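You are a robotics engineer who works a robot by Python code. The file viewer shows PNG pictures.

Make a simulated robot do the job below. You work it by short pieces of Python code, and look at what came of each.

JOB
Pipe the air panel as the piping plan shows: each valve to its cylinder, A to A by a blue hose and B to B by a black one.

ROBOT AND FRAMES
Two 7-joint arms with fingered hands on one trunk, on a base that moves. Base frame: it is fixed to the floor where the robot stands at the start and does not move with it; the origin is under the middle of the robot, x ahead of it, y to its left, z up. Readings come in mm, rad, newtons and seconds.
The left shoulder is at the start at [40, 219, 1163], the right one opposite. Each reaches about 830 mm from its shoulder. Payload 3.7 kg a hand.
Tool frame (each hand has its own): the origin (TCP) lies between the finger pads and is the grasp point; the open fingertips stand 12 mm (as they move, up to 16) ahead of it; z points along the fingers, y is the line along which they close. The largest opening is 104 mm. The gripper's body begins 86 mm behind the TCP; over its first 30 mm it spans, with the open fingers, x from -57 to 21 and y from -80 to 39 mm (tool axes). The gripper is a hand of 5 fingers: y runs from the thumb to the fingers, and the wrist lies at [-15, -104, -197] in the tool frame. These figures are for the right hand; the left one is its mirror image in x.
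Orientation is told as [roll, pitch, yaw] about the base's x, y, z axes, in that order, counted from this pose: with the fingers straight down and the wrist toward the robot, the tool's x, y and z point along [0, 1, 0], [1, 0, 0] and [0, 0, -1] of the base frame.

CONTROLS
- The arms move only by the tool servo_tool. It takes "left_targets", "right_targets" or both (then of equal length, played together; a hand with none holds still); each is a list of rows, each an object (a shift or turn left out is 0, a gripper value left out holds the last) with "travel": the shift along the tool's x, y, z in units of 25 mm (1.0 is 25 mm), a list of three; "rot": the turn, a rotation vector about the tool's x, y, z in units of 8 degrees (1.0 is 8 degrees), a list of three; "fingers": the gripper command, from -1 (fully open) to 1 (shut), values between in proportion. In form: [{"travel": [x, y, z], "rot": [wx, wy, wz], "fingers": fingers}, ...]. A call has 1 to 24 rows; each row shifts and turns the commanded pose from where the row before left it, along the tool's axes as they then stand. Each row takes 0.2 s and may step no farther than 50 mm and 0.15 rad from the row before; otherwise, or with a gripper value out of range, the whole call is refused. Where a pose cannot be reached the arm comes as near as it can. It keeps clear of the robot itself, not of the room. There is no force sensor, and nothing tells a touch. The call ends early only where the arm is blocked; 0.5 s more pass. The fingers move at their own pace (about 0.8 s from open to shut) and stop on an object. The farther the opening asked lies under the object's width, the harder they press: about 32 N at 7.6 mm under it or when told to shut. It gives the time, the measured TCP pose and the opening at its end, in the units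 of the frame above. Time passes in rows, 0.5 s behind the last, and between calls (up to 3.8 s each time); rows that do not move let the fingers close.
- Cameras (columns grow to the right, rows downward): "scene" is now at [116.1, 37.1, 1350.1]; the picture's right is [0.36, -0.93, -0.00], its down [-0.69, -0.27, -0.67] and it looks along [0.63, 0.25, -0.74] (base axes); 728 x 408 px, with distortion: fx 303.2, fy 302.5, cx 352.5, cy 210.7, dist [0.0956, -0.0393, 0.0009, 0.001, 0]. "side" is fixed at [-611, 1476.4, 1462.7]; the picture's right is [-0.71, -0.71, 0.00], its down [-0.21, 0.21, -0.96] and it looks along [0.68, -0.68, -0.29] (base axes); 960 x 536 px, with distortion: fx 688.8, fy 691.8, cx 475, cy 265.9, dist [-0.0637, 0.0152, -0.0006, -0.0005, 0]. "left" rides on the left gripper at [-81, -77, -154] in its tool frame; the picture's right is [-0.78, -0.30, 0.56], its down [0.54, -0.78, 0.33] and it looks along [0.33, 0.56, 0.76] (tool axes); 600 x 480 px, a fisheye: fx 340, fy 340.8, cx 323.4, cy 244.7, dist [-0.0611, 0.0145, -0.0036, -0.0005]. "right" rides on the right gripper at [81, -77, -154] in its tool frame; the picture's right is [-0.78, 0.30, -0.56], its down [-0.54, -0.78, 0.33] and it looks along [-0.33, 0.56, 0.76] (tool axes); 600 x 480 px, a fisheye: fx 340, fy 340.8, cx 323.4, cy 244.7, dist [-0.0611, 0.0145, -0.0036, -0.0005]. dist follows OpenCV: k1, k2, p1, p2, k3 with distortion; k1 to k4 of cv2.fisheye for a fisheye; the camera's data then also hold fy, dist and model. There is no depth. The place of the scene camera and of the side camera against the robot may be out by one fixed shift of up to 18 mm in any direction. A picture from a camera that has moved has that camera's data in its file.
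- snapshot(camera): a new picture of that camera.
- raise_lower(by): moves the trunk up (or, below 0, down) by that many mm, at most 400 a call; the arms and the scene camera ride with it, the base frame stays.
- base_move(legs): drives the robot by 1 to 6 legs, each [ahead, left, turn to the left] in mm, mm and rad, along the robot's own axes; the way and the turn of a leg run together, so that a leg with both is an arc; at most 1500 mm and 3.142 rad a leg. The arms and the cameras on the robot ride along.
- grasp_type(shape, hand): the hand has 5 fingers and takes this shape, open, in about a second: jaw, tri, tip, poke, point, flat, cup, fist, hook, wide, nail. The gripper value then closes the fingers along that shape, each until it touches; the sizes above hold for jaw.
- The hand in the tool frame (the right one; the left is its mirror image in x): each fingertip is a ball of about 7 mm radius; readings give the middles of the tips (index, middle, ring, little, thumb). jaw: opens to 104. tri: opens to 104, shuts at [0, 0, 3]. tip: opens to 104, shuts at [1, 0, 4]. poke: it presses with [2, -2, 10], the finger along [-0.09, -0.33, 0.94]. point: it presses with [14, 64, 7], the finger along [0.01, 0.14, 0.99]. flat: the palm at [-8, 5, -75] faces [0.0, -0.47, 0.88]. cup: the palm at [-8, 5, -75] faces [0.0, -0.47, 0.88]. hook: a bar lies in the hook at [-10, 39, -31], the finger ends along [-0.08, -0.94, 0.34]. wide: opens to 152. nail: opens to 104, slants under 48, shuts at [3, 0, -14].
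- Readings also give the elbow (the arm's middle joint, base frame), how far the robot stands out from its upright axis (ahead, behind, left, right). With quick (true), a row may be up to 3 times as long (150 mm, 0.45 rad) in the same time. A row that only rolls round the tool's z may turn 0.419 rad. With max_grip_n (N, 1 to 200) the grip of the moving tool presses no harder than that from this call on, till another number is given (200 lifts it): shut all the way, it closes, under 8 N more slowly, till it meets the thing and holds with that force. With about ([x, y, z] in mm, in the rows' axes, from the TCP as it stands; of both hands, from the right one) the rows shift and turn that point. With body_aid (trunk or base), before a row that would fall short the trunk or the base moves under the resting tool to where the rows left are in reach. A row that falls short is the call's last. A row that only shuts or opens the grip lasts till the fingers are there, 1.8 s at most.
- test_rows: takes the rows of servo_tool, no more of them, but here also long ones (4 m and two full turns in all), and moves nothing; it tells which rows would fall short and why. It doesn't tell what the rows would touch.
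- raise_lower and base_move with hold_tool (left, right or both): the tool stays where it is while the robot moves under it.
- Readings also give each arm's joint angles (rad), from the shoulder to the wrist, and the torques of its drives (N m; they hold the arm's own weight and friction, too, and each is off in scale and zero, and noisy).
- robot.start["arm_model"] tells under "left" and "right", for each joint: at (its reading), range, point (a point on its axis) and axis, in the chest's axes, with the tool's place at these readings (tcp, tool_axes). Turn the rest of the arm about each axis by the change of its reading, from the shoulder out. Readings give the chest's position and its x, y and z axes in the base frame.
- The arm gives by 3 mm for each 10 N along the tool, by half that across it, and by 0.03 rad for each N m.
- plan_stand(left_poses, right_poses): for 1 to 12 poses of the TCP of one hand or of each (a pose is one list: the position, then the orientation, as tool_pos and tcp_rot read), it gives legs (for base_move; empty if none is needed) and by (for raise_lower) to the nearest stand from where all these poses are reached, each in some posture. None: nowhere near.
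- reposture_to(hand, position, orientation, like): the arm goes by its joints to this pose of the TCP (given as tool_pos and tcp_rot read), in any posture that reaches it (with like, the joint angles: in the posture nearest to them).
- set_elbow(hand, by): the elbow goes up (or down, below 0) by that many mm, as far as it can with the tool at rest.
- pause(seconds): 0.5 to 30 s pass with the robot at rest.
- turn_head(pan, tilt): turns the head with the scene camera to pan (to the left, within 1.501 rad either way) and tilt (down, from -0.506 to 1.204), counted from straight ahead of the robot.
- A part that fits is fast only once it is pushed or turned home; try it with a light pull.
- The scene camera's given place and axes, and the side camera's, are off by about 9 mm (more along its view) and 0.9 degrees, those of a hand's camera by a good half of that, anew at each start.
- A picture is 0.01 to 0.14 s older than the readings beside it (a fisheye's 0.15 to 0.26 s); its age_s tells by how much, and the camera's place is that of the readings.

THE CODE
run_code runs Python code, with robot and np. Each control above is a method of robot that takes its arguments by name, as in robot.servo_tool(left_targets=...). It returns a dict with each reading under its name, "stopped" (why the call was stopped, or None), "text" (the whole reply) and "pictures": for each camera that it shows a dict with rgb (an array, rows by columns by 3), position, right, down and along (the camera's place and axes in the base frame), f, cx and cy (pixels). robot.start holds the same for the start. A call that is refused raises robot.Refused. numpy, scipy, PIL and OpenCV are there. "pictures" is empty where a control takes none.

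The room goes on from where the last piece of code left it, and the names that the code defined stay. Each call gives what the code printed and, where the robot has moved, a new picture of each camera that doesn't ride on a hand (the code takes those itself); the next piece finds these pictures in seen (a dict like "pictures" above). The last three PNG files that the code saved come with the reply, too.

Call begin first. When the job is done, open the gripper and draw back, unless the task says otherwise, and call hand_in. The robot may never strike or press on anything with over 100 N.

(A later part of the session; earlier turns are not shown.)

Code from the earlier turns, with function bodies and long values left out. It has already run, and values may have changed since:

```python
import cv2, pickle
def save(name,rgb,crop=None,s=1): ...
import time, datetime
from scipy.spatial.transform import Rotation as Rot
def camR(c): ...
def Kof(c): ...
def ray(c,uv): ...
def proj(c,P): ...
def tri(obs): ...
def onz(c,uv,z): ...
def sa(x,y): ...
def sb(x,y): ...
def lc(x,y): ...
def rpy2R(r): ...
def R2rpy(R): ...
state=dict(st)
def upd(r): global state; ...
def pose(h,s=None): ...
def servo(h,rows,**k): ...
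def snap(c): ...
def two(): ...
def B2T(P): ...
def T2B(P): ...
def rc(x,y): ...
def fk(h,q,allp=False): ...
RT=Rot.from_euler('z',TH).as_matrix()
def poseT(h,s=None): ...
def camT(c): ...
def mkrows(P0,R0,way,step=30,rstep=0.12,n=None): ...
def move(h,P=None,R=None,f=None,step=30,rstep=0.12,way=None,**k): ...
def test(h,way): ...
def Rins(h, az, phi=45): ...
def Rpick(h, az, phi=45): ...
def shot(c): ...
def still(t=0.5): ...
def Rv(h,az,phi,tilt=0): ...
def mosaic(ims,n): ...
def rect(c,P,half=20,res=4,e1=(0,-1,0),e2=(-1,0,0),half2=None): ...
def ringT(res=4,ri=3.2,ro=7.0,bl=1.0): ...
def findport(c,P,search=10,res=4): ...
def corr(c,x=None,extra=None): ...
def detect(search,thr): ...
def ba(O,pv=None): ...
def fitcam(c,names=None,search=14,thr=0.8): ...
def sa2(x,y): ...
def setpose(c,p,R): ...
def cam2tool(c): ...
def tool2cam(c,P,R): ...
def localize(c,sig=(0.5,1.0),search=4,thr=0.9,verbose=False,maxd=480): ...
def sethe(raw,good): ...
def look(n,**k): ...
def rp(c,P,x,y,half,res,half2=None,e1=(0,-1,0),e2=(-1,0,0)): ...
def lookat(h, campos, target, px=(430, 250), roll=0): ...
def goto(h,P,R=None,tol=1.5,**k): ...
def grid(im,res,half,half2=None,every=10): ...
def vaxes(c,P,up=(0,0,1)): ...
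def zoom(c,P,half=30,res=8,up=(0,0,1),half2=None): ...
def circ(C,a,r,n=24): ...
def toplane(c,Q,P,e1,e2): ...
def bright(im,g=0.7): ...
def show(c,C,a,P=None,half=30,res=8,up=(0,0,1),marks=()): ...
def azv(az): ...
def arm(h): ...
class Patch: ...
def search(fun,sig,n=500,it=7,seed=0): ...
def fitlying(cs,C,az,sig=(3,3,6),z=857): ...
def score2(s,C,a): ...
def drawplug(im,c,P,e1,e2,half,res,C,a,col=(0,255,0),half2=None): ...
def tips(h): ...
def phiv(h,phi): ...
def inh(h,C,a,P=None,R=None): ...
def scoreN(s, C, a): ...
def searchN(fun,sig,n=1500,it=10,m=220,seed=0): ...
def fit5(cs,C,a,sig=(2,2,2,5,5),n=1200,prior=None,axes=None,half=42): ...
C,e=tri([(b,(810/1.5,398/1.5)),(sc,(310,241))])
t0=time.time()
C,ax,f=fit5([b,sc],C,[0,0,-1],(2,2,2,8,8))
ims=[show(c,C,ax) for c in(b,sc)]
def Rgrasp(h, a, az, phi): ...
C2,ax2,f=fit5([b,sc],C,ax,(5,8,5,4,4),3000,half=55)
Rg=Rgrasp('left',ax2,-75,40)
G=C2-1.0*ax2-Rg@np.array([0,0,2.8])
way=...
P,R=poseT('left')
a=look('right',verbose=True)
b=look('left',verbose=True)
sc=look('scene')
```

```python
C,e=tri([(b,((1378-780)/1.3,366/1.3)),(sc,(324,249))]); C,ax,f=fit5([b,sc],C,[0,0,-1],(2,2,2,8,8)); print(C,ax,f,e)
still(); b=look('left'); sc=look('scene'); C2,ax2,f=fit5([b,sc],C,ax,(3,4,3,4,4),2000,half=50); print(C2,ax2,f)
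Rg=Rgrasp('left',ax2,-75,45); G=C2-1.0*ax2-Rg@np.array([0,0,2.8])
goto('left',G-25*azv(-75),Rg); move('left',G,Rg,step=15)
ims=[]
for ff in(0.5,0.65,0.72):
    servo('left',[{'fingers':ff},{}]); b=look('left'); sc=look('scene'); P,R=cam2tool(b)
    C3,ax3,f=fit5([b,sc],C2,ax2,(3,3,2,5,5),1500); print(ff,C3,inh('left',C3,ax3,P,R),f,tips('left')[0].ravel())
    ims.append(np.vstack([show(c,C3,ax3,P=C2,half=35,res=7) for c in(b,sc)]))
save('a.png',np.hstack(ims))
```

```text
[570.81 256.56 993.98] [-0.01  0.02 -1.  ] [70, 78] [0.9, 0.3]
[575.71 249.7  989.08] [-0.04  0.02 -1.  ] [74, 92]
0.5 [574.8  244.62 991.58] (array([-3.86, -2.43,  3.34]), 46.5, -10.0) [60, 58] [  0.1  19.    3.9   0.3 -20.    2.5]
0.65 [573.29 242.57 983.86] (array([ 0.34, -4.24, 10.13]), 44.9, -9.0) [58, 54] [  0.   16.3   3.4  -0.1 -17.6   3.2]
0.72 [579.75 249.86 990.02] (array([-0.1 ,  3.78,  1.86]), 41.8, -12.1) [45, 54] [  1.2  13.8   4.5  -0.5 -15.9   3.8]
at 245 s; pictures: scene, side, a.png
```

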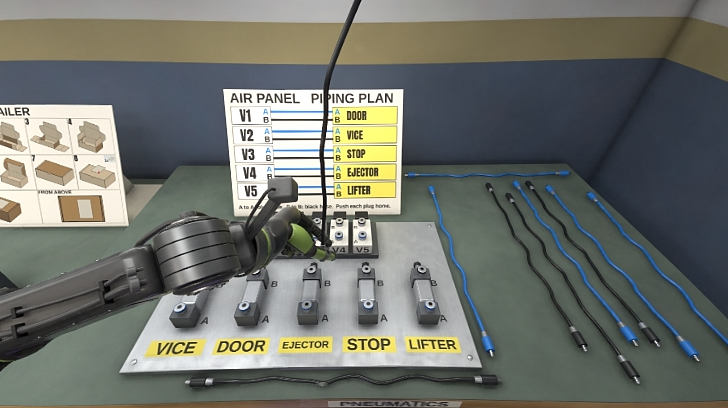

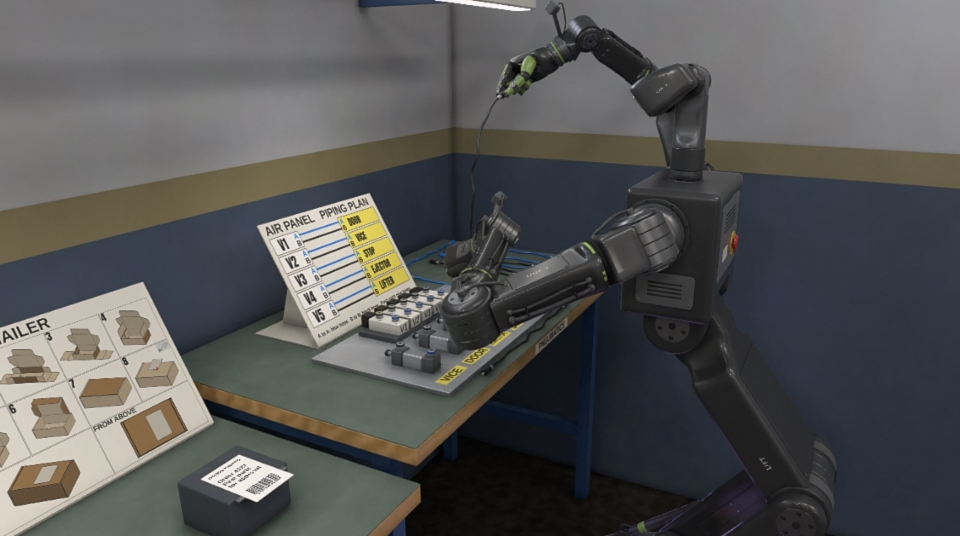

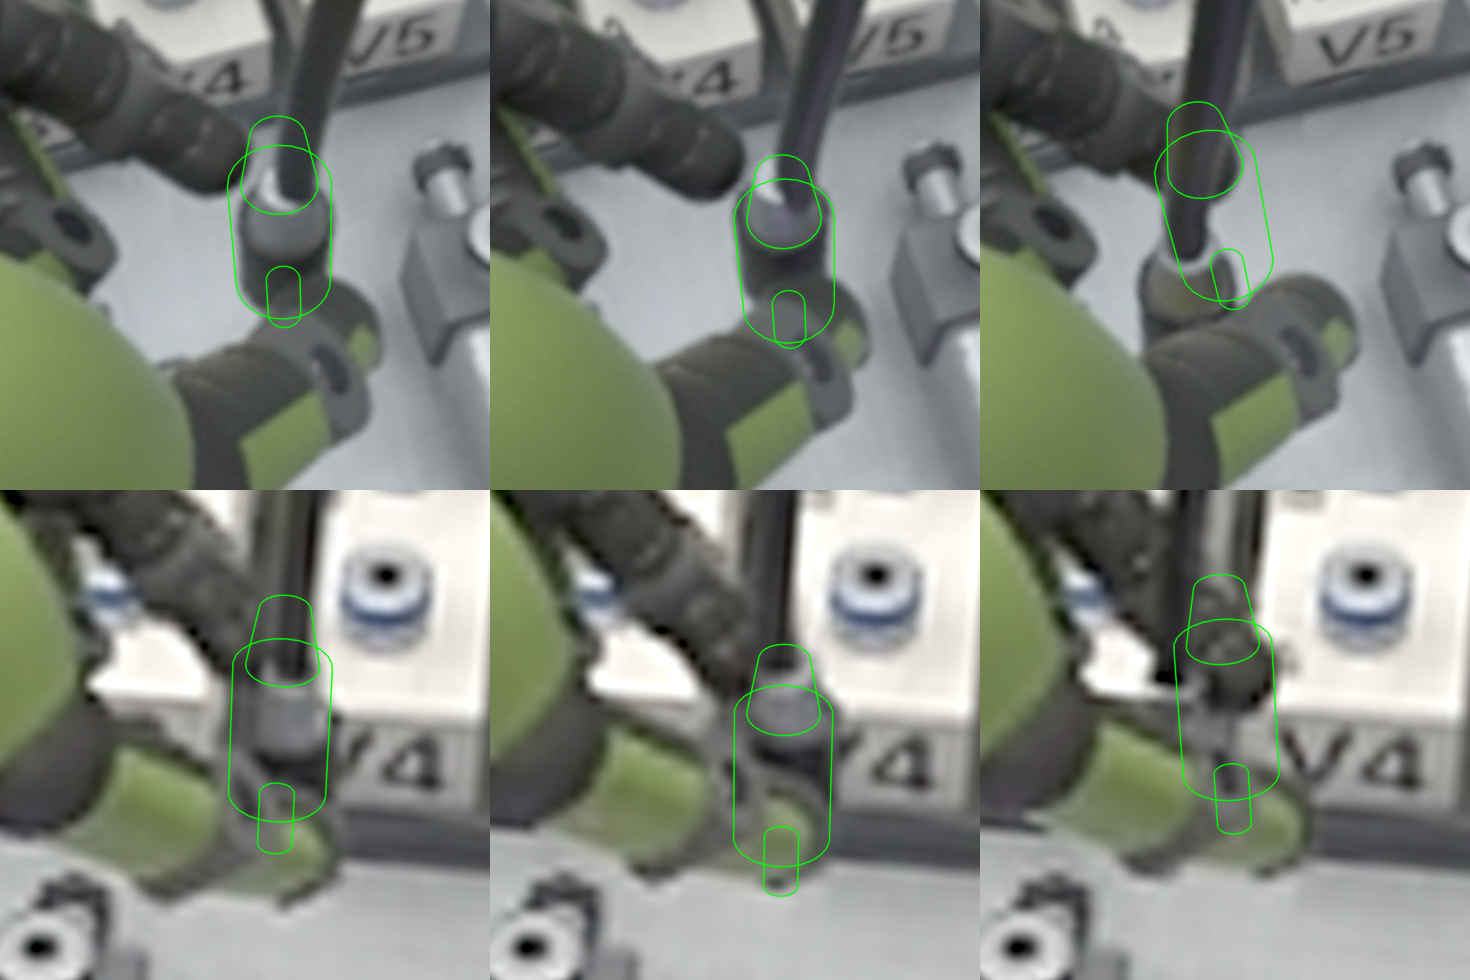

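```python
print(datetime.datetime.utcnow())
servo('left',[{'fingers':0.35},{}]); P,R=poseT('left'); move('left',P-40*azv(-75),step=8)
still(8); seq=[]
for i in range(6):
    r_=robot.snapshot(camera='left'); c=camT(r_['pictures']['left']); c['name']='left'; c['tool']=poseT('left'); seq.append((r_['taken'],c,shot('scene')))
ims=[];Cc=C2;ac=ax2
for t,c,s_ in seq:
    c=localize(c); s_=localize(s_,(1.5,2),thr=.78,maxd=900); Cc,ac,f=fit5([c,s_],Cc,ac,(4,4,2,4,4),3000,half=50); print(t,Cc,ac,f); ims.append(show(c,Cc,ac,P=C2,half=30,res=4))
save('a.png',np.hstack(ims))
sc=look('scene'); print('edges',onz(sc,[(300,398),(600,408),(120,372),(484,368)],850))
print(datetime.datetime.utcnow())
```

```text
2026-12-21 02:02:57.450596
miss left [ 2.97 -0.57 -2.  ] 0.0
 [593.65 248.15 996.46] [-0.1   0.15 -0.98] [47, 81]
 [593.55 248.16 996.57] [-0.18  0.15 -0.97] [49, 87]
 [593.61 248.18 995.94] [-0.21  0.16 -0.96] [48, 89]
 [593.55 248.23 995.96] [-0.22  0.16 -0.96] [48, 88]
 [593.33 248.38 996.01] [-0.22  0.15 -0.96] [47, 90]
 [593.39 248.32 996.12] [-0.22  0.15 -0.96] [47, 89]
edges [[ 406.91  286.97  850.  ]
 [ 397.6  -140.79  850.  ]
 [ 450.25  569.09  850.  ]
 [ 448.91    2.7   850.  ]]
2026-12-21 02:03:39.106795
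at 264 s; pictures: scene, side, a.png
```

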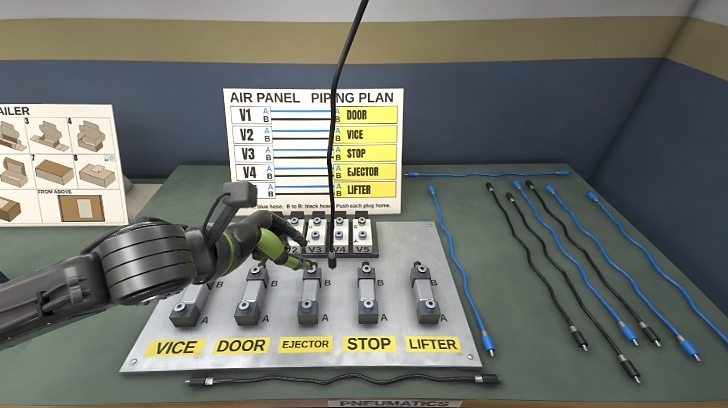

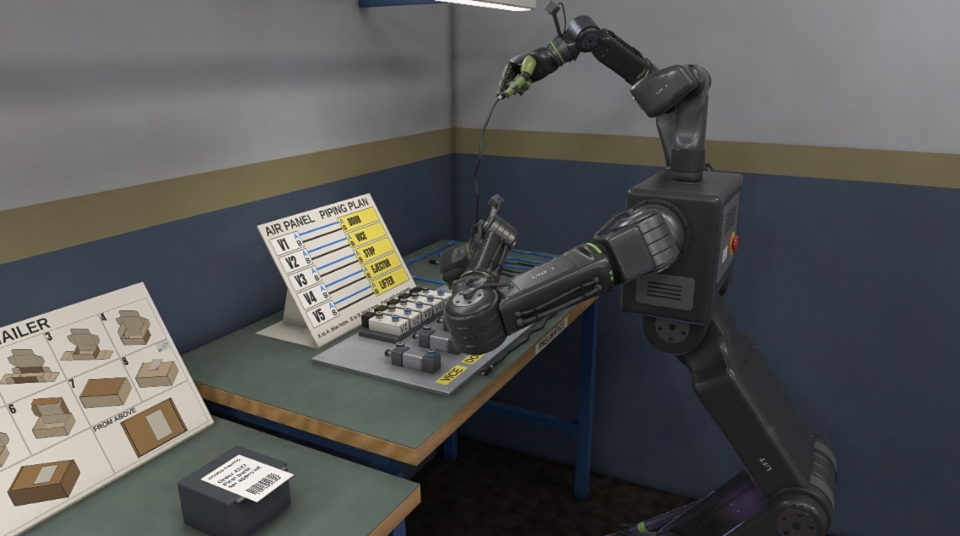

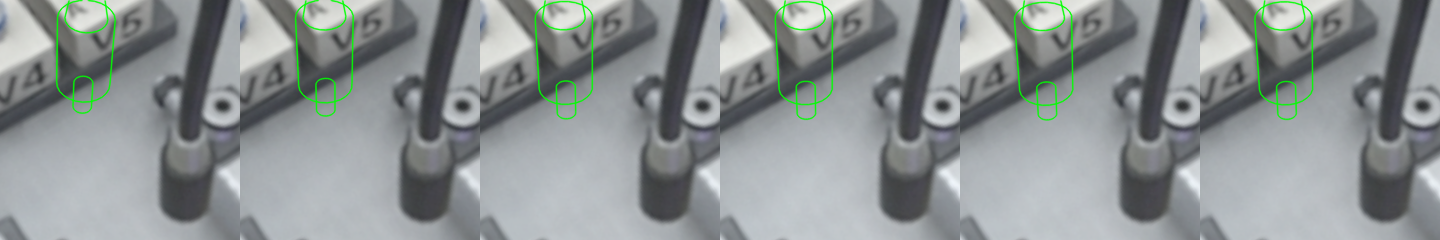

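```python
def zp(c,P,x,y,half=30,res=8):
    e1,e2=vaxes(c,P); return rp(c,P,x,y,half,res,None,e1,e2)
c=localize(seq[-1][1])
C,e=tri([(c,zp(c,C2,186,185,30,4)),(sc,(332.5,261))]); print(C,e)
b=look('left'); sc=look('scene')
C2,ax2,f=fit5([b,sc],C,[0,0,-1],(2,2,2,5,5)); print(C2,ax2,f)
ims=[np.vstack([show(c,C2,ax2,half=35,res=6) for c in(b,sc)])]
Rg=Rgrasp('left',ax2,-75,45); G=C2-1.0*ax2-Rg@np.array([0,0,3.5])
move('left',G-22*azv(-75),Rg,f=0.45)
b=look('left'); sc=look('scene'); P,R=cam2tool(b)
C3,ax3,f=fit5([b,sc],C2,ax2,(1.5,1.5,1,3,3)); print(C3,inh('left',C3,ax3,P,R),f)
ims.append(np.vstack([show(c,C3,ax3,half=35,res=6) for c in(b,sc)]))
def nudge(h,d,f=None,n=1,rot=None,**k):
    # shift the commanded pose by d (bench frame)
    R=poseT(h)[1]; row={'travel':[float(x) for x in R.T@np.array(d,float)/25/n]}
    if rot is not None: row['rot']=[float(x) for x in R.T@np.degrees(rot)/8/n]
    rows=[dict(row) for i in range(n)]
    if f is not None: rows[0]['fingers']=f
    return servo(h,rows,**k)
G=C3-1.0*ax3-R@np.array([0,0,3.5]); nudge('left',G-P,n=3)
b=look('left'); sc=look('scene'); P,R=cam2tool(b); print(P-G)
ims.append(np.vstack([show(c,C3,ax3,half=35,res=6) for c in(b,sc)]))
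save('a.png',np.hstack(ims))
```

```text
[557.13 241.6  976.18] [1.4, 0.5]
[556.95 242.26 979.49] [-0.08  0.01 -1.  ] [81, 92]
[557.33 242.5  979.8 ] (array([-15.84,  -1.84,  17.91]), 45.4, 0.9) [78, 86]
[-1.25  1.5  -0.38]
at 266 s; pictures: scene, side, a.png
```

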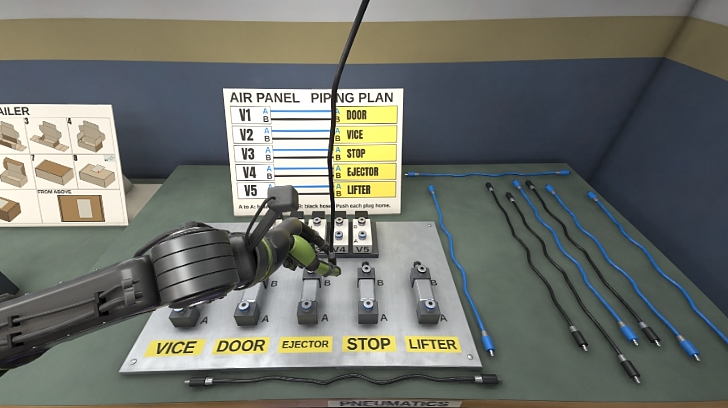

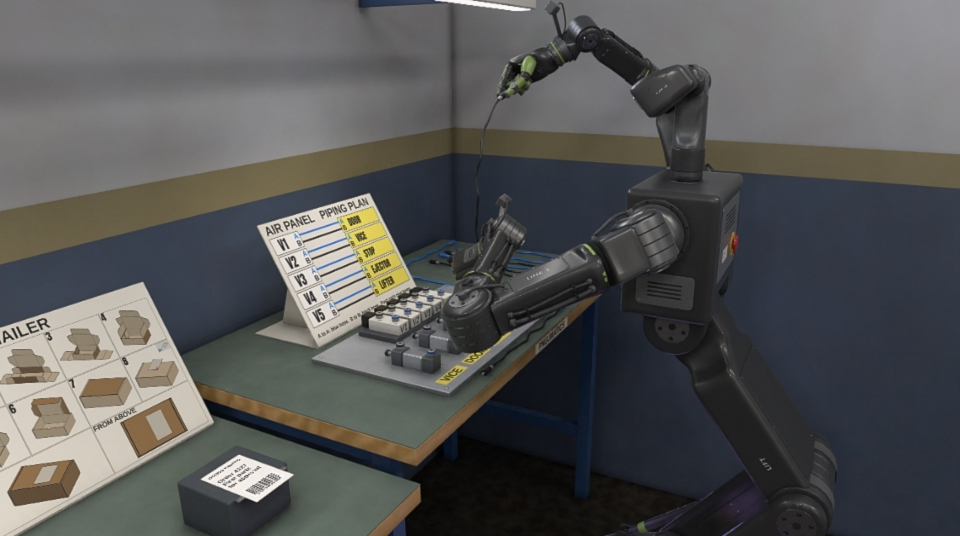

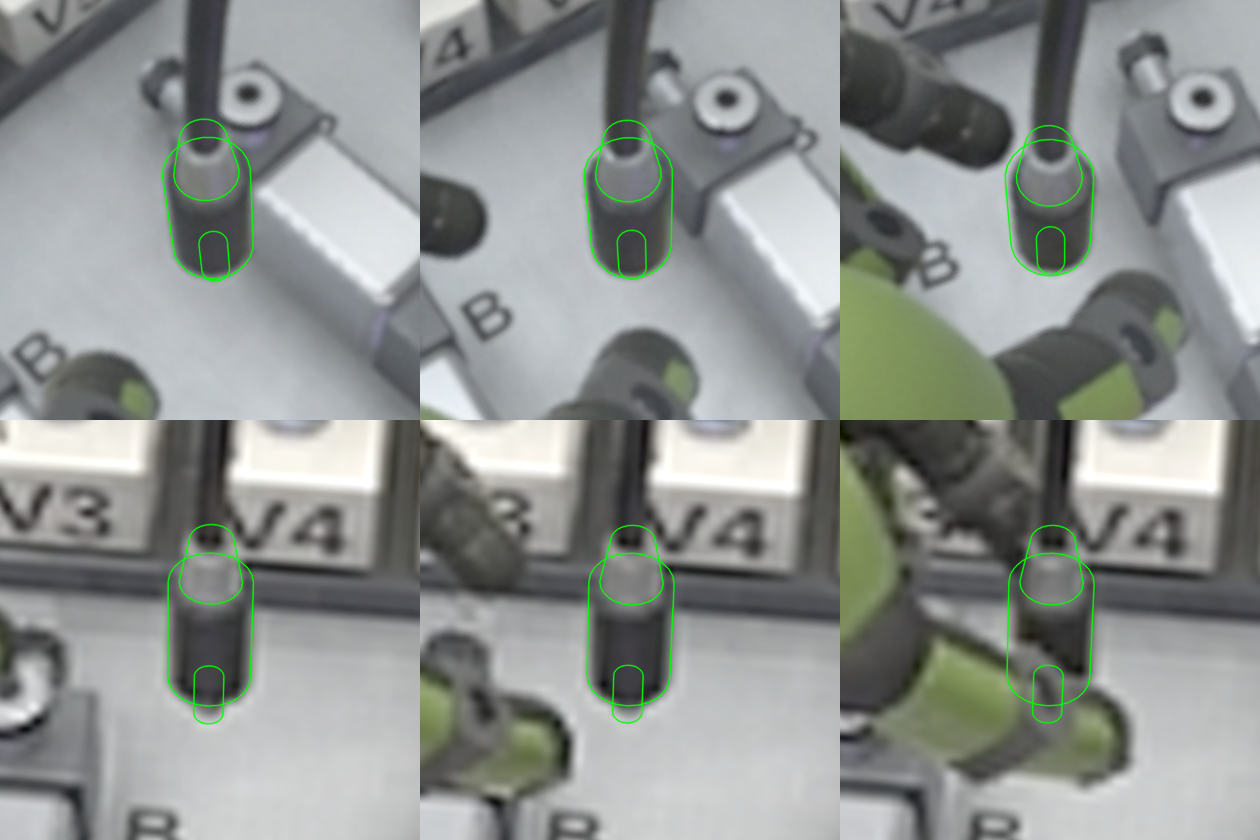

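```python
b=look('left'); sc=look('scene'); P,R=cam2tool(b)
C3,ax3,f=fit5([b,sc],C3,ax3,(1,1,.5,2,2)); print(C3,inh('left',C3,ax3,P,R),f)
G=C3-1.0*ax3-R@np.array([0,0,3.5]); nudge('left',G-P,f=0.58)
ims=[]
for ff in(None,0.72,1):
    if ff: servo('left',[{'fingers':ff}])
    b=look('left'); sc=look('scene'); P,R=cam2tool(b)
    C4,ax4,f=fit5([b,sc],C3,ax3,(1,1,.7,3,3),600); print(ff,C4,inh('left',C4,ax4,P,R),f,tips('left')[0].ravel(),state['left_grip_width'])
    ims.append(np.vstack([show(c,C4,ax4,P=C3,half=35,res=6) for c in(b,sc)]))
save('a.png',np.hstack(ims))
```

```text
[556.87 242.22 980.45] (array([-1.42,  0.22,  4.76]), 43.7, 3.0) [80, 63]
None [557.38 241.71 979.16] (array([2.93, 0.94, 5.39]), 43.9, -0.3) [62, 45] [ -0.9  12.1   2.   -1.6 -12.8   1.2] 21.9
0.72 [557.89 241.01 979.61] (array([2.22, 1.22, 5.23]), 40.6, -2.4) [47, 54] [ -1.6  11.2   2.   -0.4 -11.1   1.5] 15.7
1 [558.84 242.04 979.13] (array([3.04, 2.44, 5.01]), 44.6, -1.3) [55, 61] [-1.2 10.5  2.7 -0.1 -9.7  0.9] 14.1
at 270 s; pictures: scene, side, a.png
```

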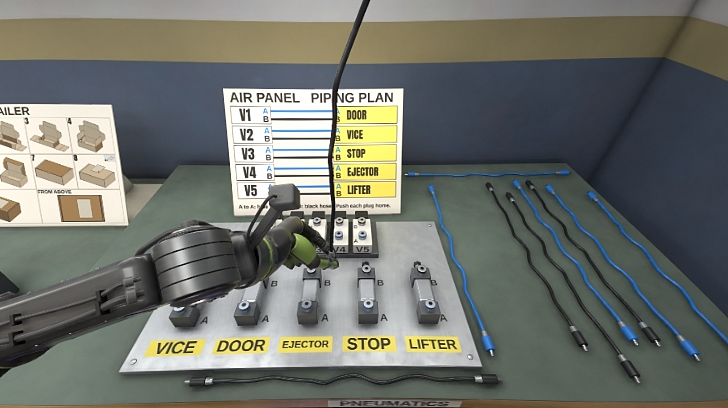

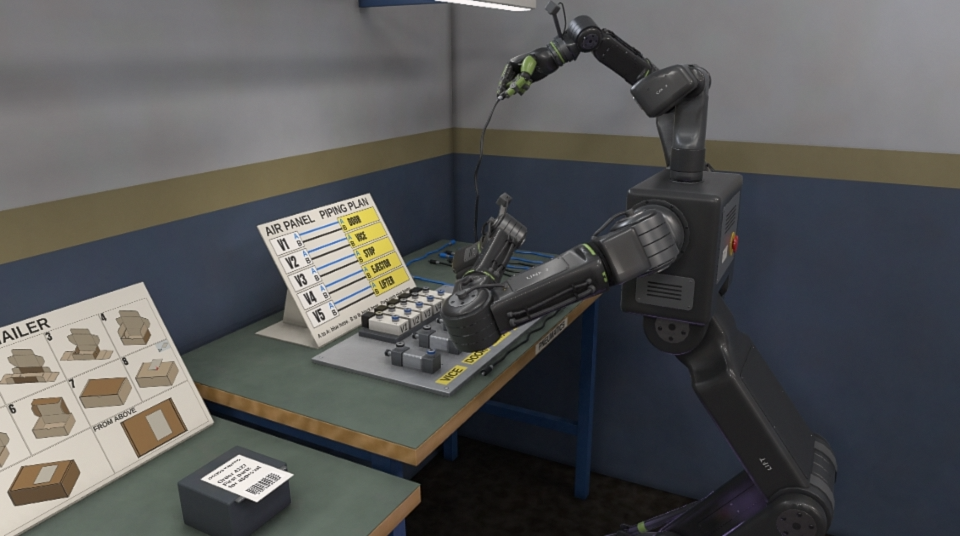

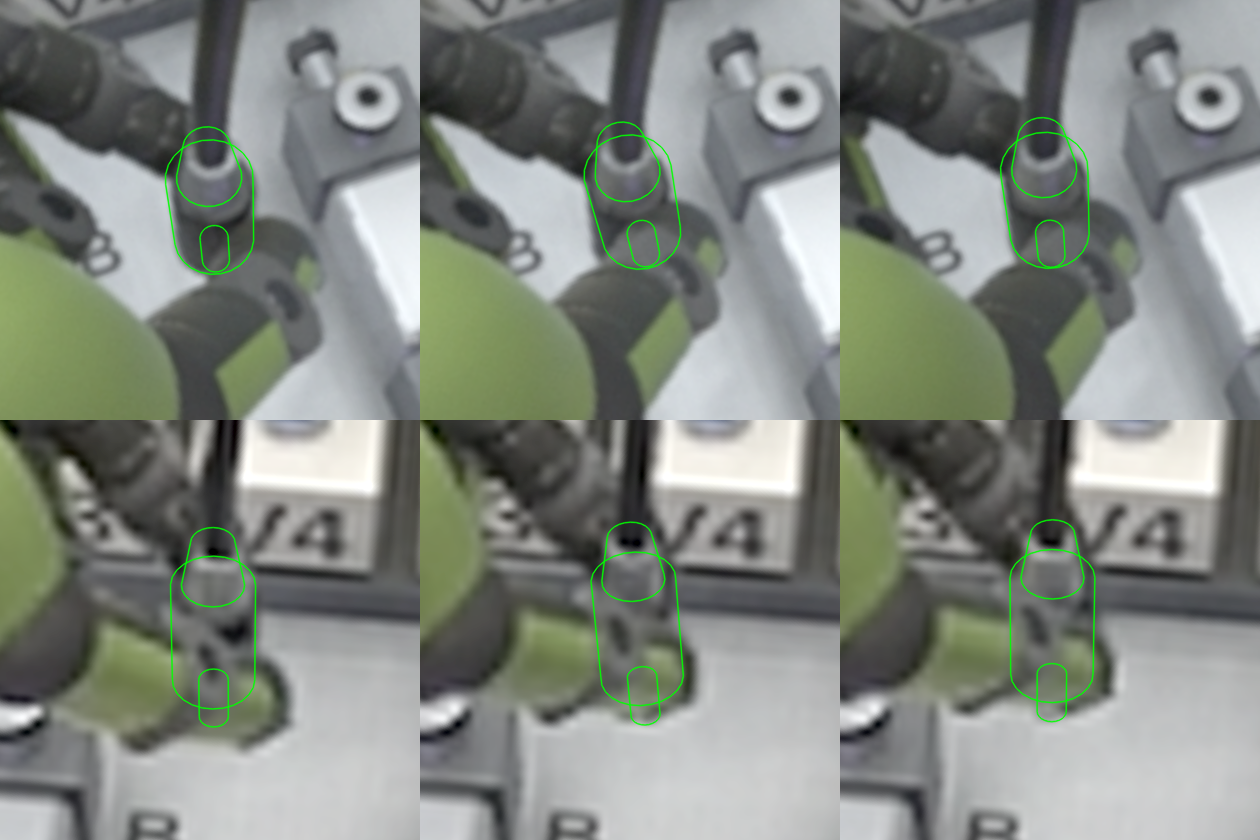

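```python
def move2(wl=None,wr=None,step=25,rstep=0.1,fl=None,fr=None):
    # wl, wr: equally long lists of waypoints, played together
    st_={h:poseT(h) for h in('left','right')}; W={'left':wl,'right':wr}; rows={'left':[],'right':[]}
    for i in range(len(wl)):
        n=1
        for h in W:
            P0,R0=st_[h]; P1,R1=W[h][i]
            n=max(n,int(np.ceil(max(np.linalg.norm(np.array(P1)-P0)/step,Rot.from_matrix(R0.T@R1).magnitude()/rstep))))
        for h in W:
            rows[h]+=mkrows(*st_[h],[W[h][i]],n=n); st_[h]=(np.array(W[h][i][0],float),W[h][i][1])
    if fl is not None: rows['left'][0]['fingers']=fl
    if fr is not None: rows['right'][0]['fingers']=fr
    for i in range(0,len(rows['left']),24):
        r=upd(robot.servo_tool(left_targets=rows['left'][i:i+24],right_targets=rows['right'][i:i+24]))
        if r.get('stopped'): break
    for h in W:
        P1,R1=poseT(h); e=st_[h][0]-P1; er=np.degrees(Rot.from_matrix(R1.T@st_[h][1]).magnitude())
        if np.linalg.norm(e)>7 or er>1.5: print('miss',h,e,round(er,1))
    return r
A=lambda *x: np.array(x,float)
move2([(A(560,330,1030),Rins('left',-85,45)),(A(570,370,1060),Rins('left',-90,45))],[(A(560,110,1260),Rins('right',85,55)),(A(580,160,1080),Rins('right',90,70))])
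arm('left');arm('right'); print(tips('left')[0].ravel(),tips('right')[0].ravel())
a=look('right',verbose=True); b=look('left',verbose=True); save('a.png',np.hstack([a['rgb'],b['rgb']]),None,1.3)
```

```text
left q [ 1.18  1.13 -1.    2.07  1.37 -0.87  1.21] elbow [ 272.13  728.99 1114.4 ] tcp [ 570.02  370.12 1060.5 ] w 13.7
right q [ 1.67  1.06 -1.79  2.04  1.08 -0.15  1.83] elbow [ 288.01 -258.5  1175.2 ] tcp [ 578.78  157.98 1079.3 ] w 1.0
[-1.2 10.5  2.7 -0.9 -9.9  0.8] [-0.2 10.5  6.5 -0.6 -9.5  2.6]
right 6 ports, corr [ 0.05 -0.51  0.08 -0.49  0.7   0.43] rms px 0.08
left 13 ports, corr [-0.01  0.06 -0.45  1.11  2.24  0.01] rms px 0.05
at 277 s; pictures: scene, side, a.png
```

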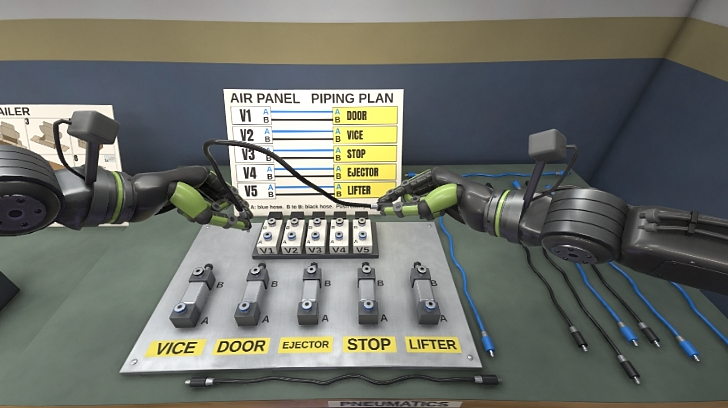

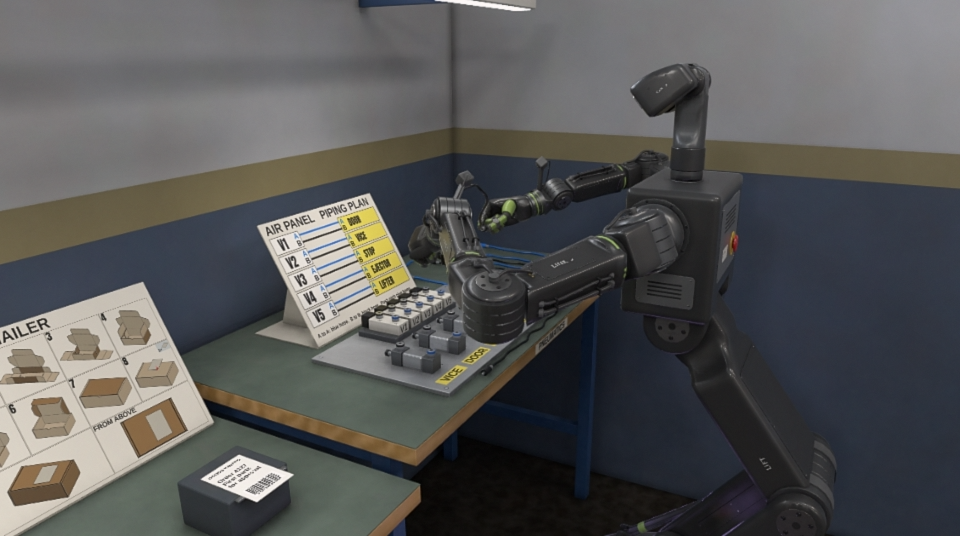

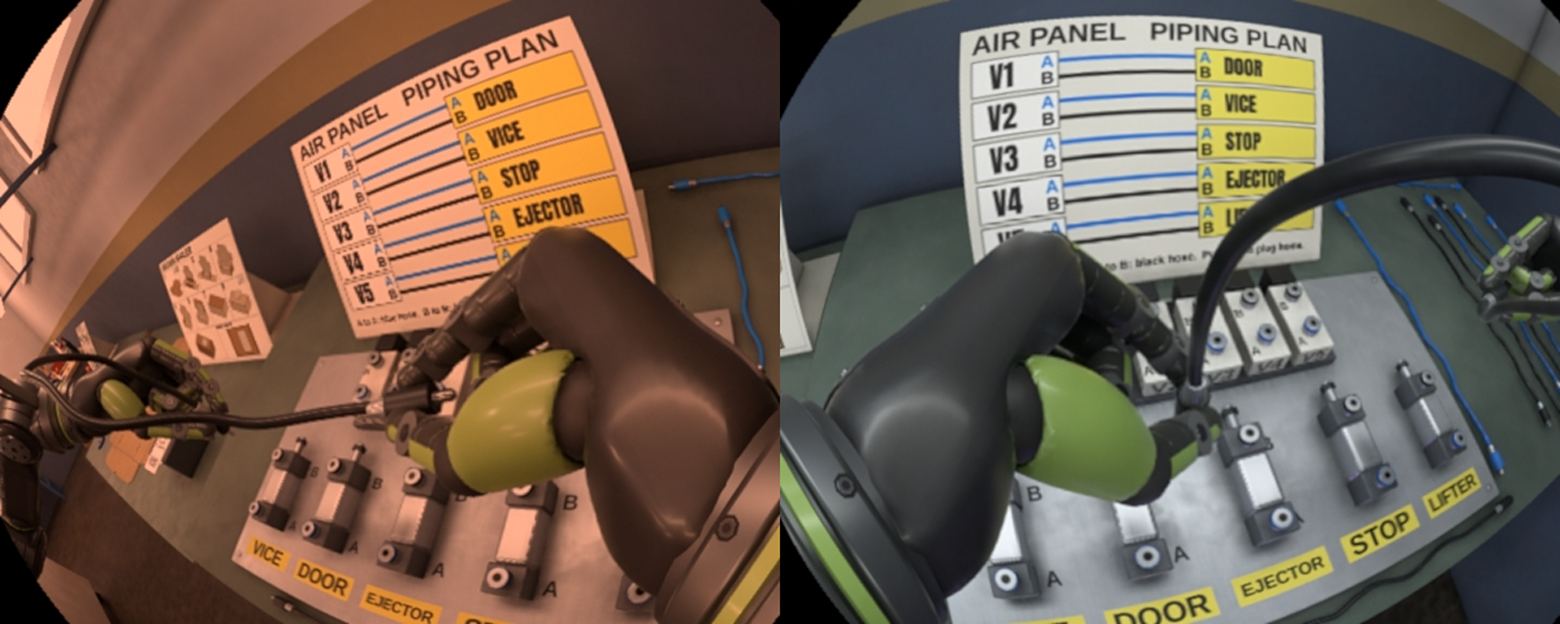

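```python
move2([(A(570,390,1080),Rins('left',-90,55))],[(A(580,140,1060),Rins('right',90,80))])
est={'right':[A(-1.5,0,6),165,0],'left':[A(1,0,4),44,0]}
def unh(h,c,phi,tl,P,R):
    t=phiv(h,phi)*np.cos(np.radians(tl))+A(0,np.sin(np.radians(tl)),0); return P+R@c,R@t
def fith(h,cams,sig=(1.2,1,1.2,8,3),n=900):
    own=[c for c in cams if c['name']==h][0]; P,R=cam2tool(own); C,ax=unh(h,*est[h],P,R)
    vis=[c for c in cams if (lambda u:10<u[0]<c['rgb'].shape[1]-10 and 10<u[1]<c['rgb'].shape[0]-10)(proj(c,C))]
    C,ax,f=fit5(vis,C,ax,sig,n,axes=R); est[h]=list(inh(h,C,ax,P,R)); return C,ax,f,vis
ims=[]
for i in range(3):
    still(0.5 if i==0 else 4); cams=[look('right'),look('left'),look('scene')]; row=[]
    for h in('right','left'):
        C,ax,f,vis=fith(h,cams); print(state['time'],h,est[h],f); row+=[show(c,C,ax,half=30,res=4) for c in cams]
    ims.append(np.hstack(row))
save('a.png',np.vstack(ims))
```

```text
282.1 right [array([-4.19, -0.69,  7.88]), -176.3, -0.6] [39, 16, 80]
282.1 left [array([3.39, 1.34, 5.35]), 44.4, 2.2] [89, 37, 66]
288.3 right [array([-3.26,  0.81,  8.52]), -165.2, -3.8] [53, 27, 64]
288.3 left [array([3.64, 1.25, 5.43]), 37.9, 1.6] [92, 28, 84]
295.0 right [array([-3.17,  0.31,  6.98]), -168.5, -3.9] [49, 28, 72]
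295.0 left [array([-0.67,  0.97,  3.12]), 20.2, 0.6] [22, 42, 50]
at 296 s; pictures: scene, side, a.png
```

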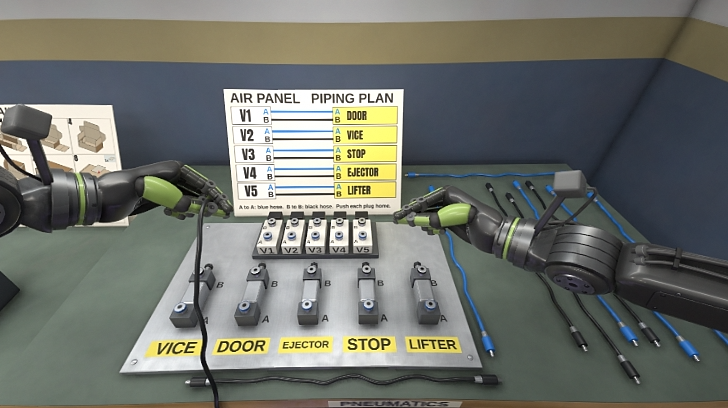

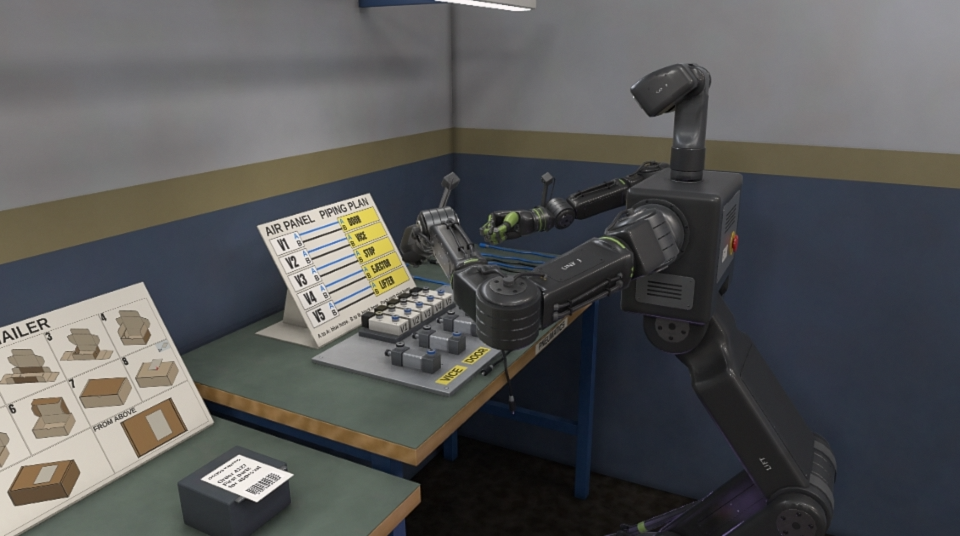

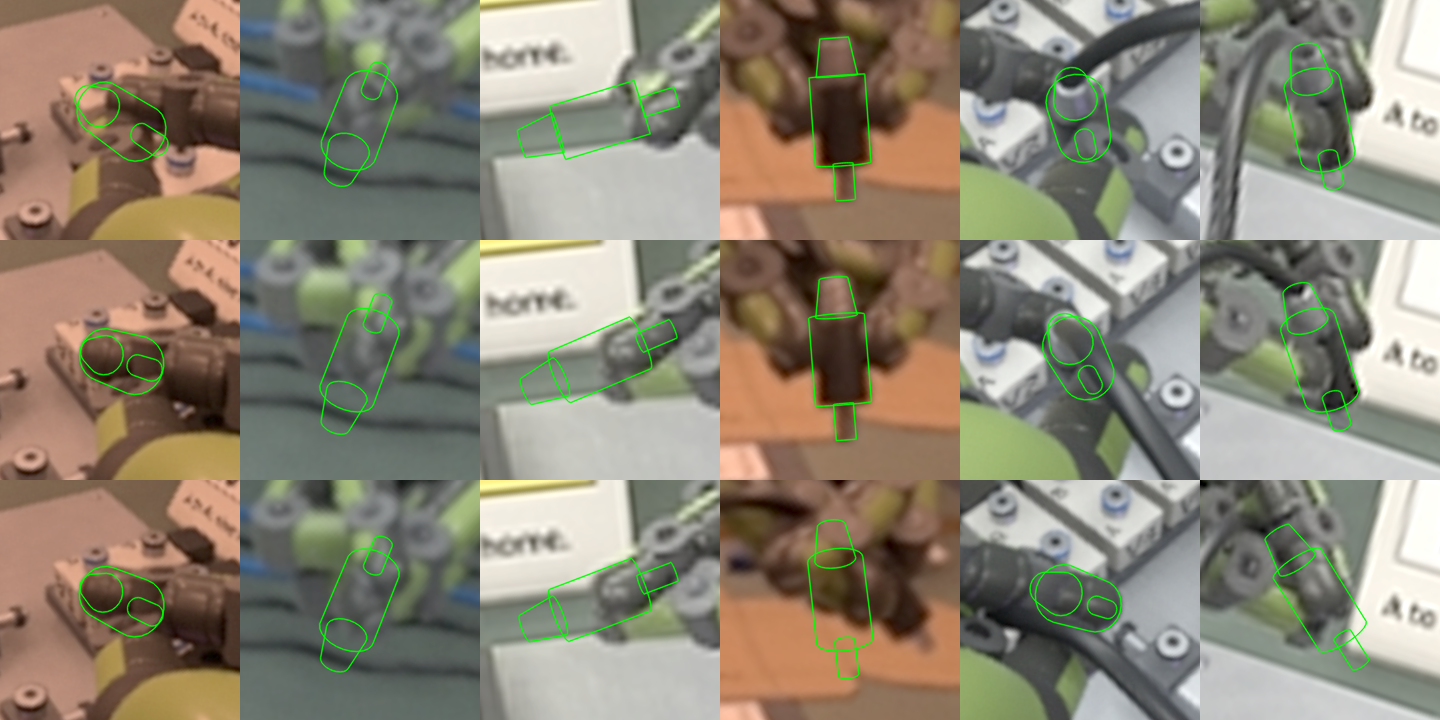

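```python
P,R=poseT('left')
move2([(A(600,400,1200),R),(A(640,380,1270),Rins('left',-90,45))],[(A(560,0,1100),Rins('right',90,60)),(A(540,-40,1120),Rins('right',90,45))],step=25,fr=0.3)
arm('left'); print(tips('left')[0].ravel())
a=look('right'); b=look('left'); save('a.png',np.hstack([a['rgb'],b['rgb']]),None,1.3)
```

```text
miss left [ 45.67 -15.94  86.8 ] 9.9
miss right [-30.16 -73.67  30.  ] 20.0
left q [ 1.36  1.11 -0.89  1.85  1.72 -0.98  1.07] elbow [ 282.99  724.83 1143.5 ] tcp [ 594.33  395.94 1183.2 ] w 0.3
[-3.  -2.1 -0.5  7.4  4.7 -1.3]
at 302 s; pictures: scene, side, a.png
```

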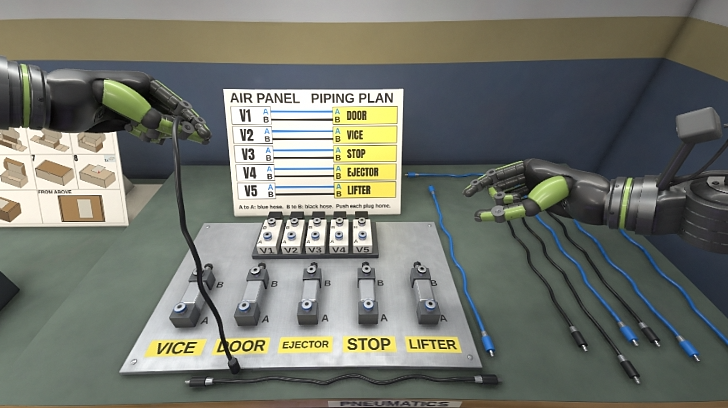

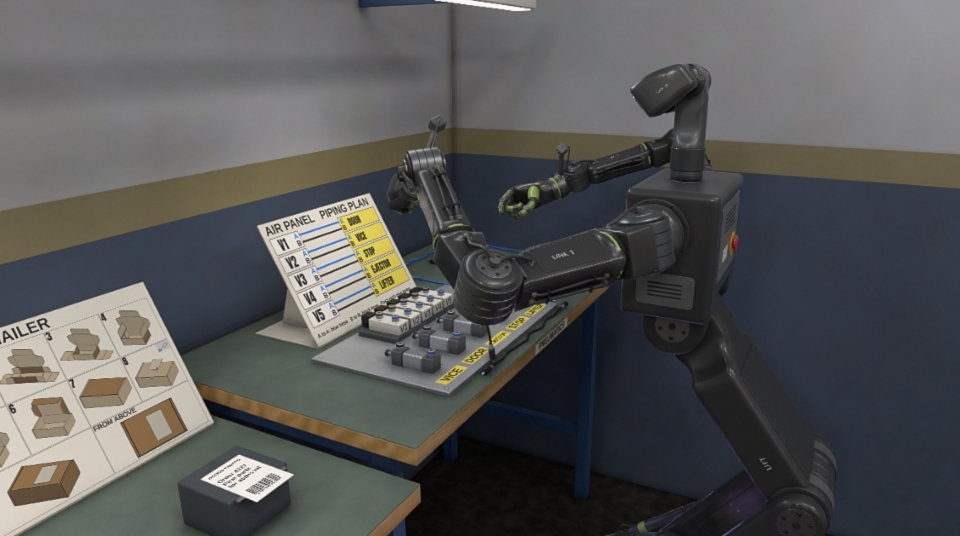

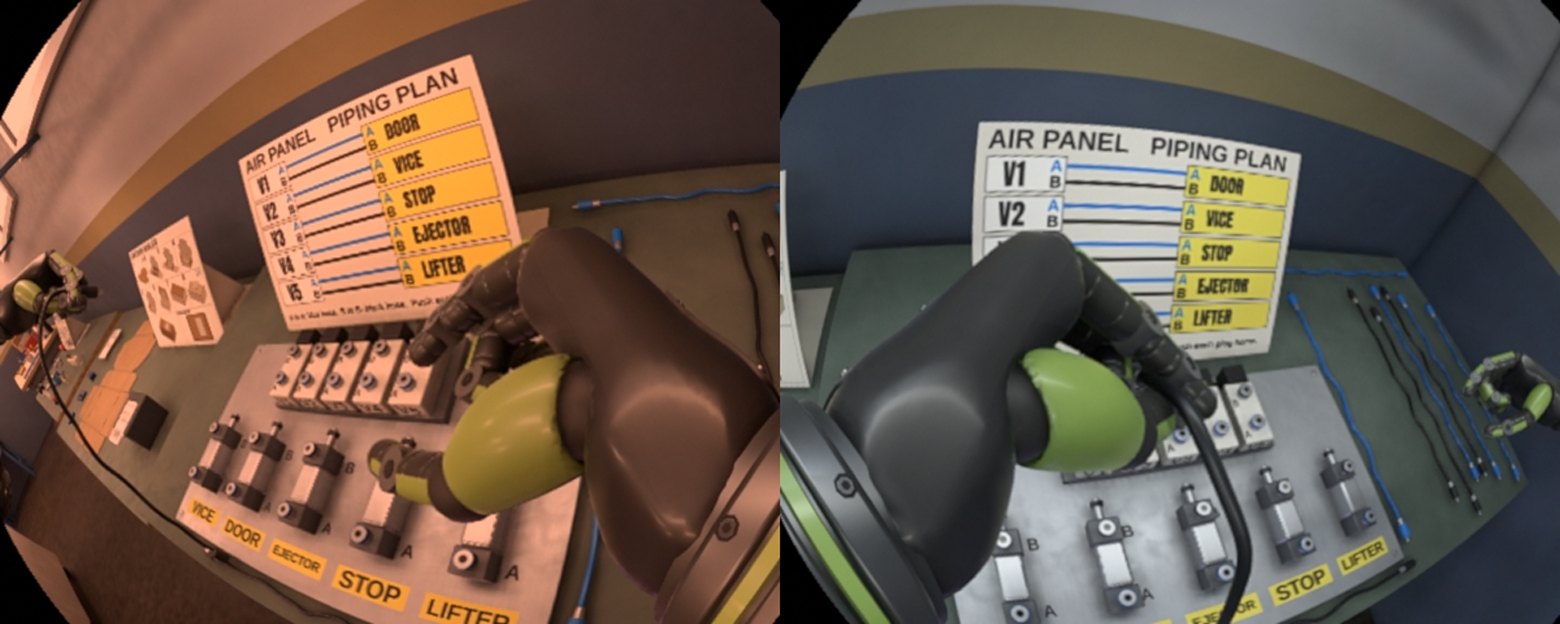

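```python
print(state['text'][:400]); arm('right')
P,R=poseT('left'); sc=look('scene')
save('a.png',np.hstack([bright(zoom(c,P+R@A(0,0,-25),70,4)) for c in(a,b,sc)]))
```

```text
time: 301.2
left_tool_pos: [452.6, 552.4, 1183.2]
left_tcp_rot: [-0.959, -0.004, 0.298]
left_grip_width: 0.3
left_shape: tip
left_fingertips: [[-3.0, -2.1, -0.5], [9.3, -1.7, -56.7], [25.3, -4.9, -64.8], [37.2, -5.6, -70.0], [7.4, 4.7, -1.3]]
left_joint angles: [1.363, 1.107, -0.892, 1.854, 1.716, -0.976, 1.072]
left_joint torques: [12.39, 1.57, 7.36, -0.16, -0.01, 1.11, 0.04]
left_elbow: [58.7, 7
right q [ 2.4   1.21 -2.58  1.94 -0.06  0.31  3.  ] elbow [ 215.94 -281.12 1239.1 ] tcp [ 570.16   33.67 1090.  ] w 36.6
at 305 s; pictures: a.png
```

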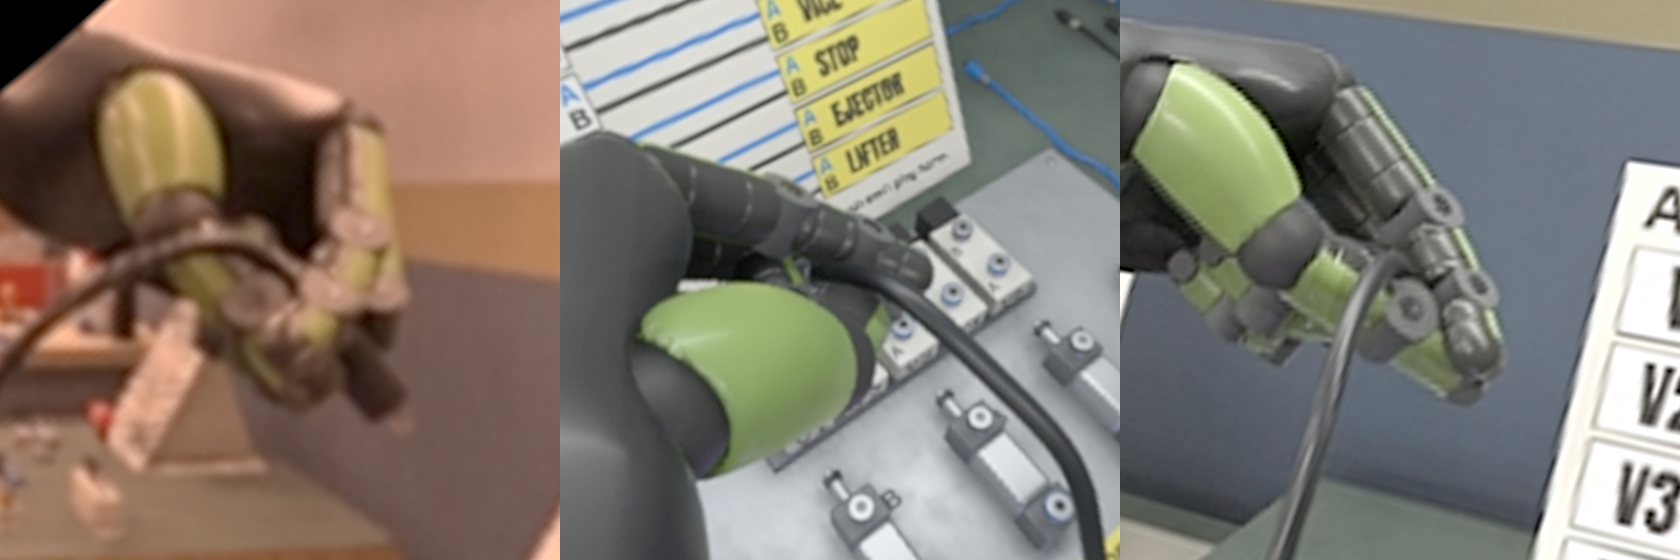

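```python
def repost(h,P,R,like):
    return upd(robot.reposture_to(hand=h,position=[float(x) for x in T2B(P)],orientation=[float(x) for x in R2rpy(RT@R)],like=[float(x) for x in like]))
r=repost('right',A(560,-120,1150),Rins('right',90,30),[1.4,0.9,-1.1,2.0,1.1,-1.3,1.3]); arm('right')
r=move('left',way=[(A(560,400,1280),Rins('left',-90,50)),(A(545,380,1350),Rins('left',-90,45)),(A(545,140,1350),Rins('left',-90,45))],step=12); arm('left'); still(4)
b=look('left'); a=look('right'); save('a.png',np.hstack([a['rgb'],b['rgb']]),None,1.3)
```

```text
right q [ 1.51  1.33 -0.97  1.66  1.8  -1.33  0.54] elbow [ 209.98 -294.14 1161.4 ] tcp [ 560.22 -120.25 1151.7 ] w 36.5
left q [ 2.04  0.31 -1.1   1.49  1.5  -1.36  1.61] elbow [ 396.02  528.82 1311.7 ] tcp [ 546.15  139.83 1350.7 ] w 0.1
at 326 s; pictures: scene, side, a.png
```

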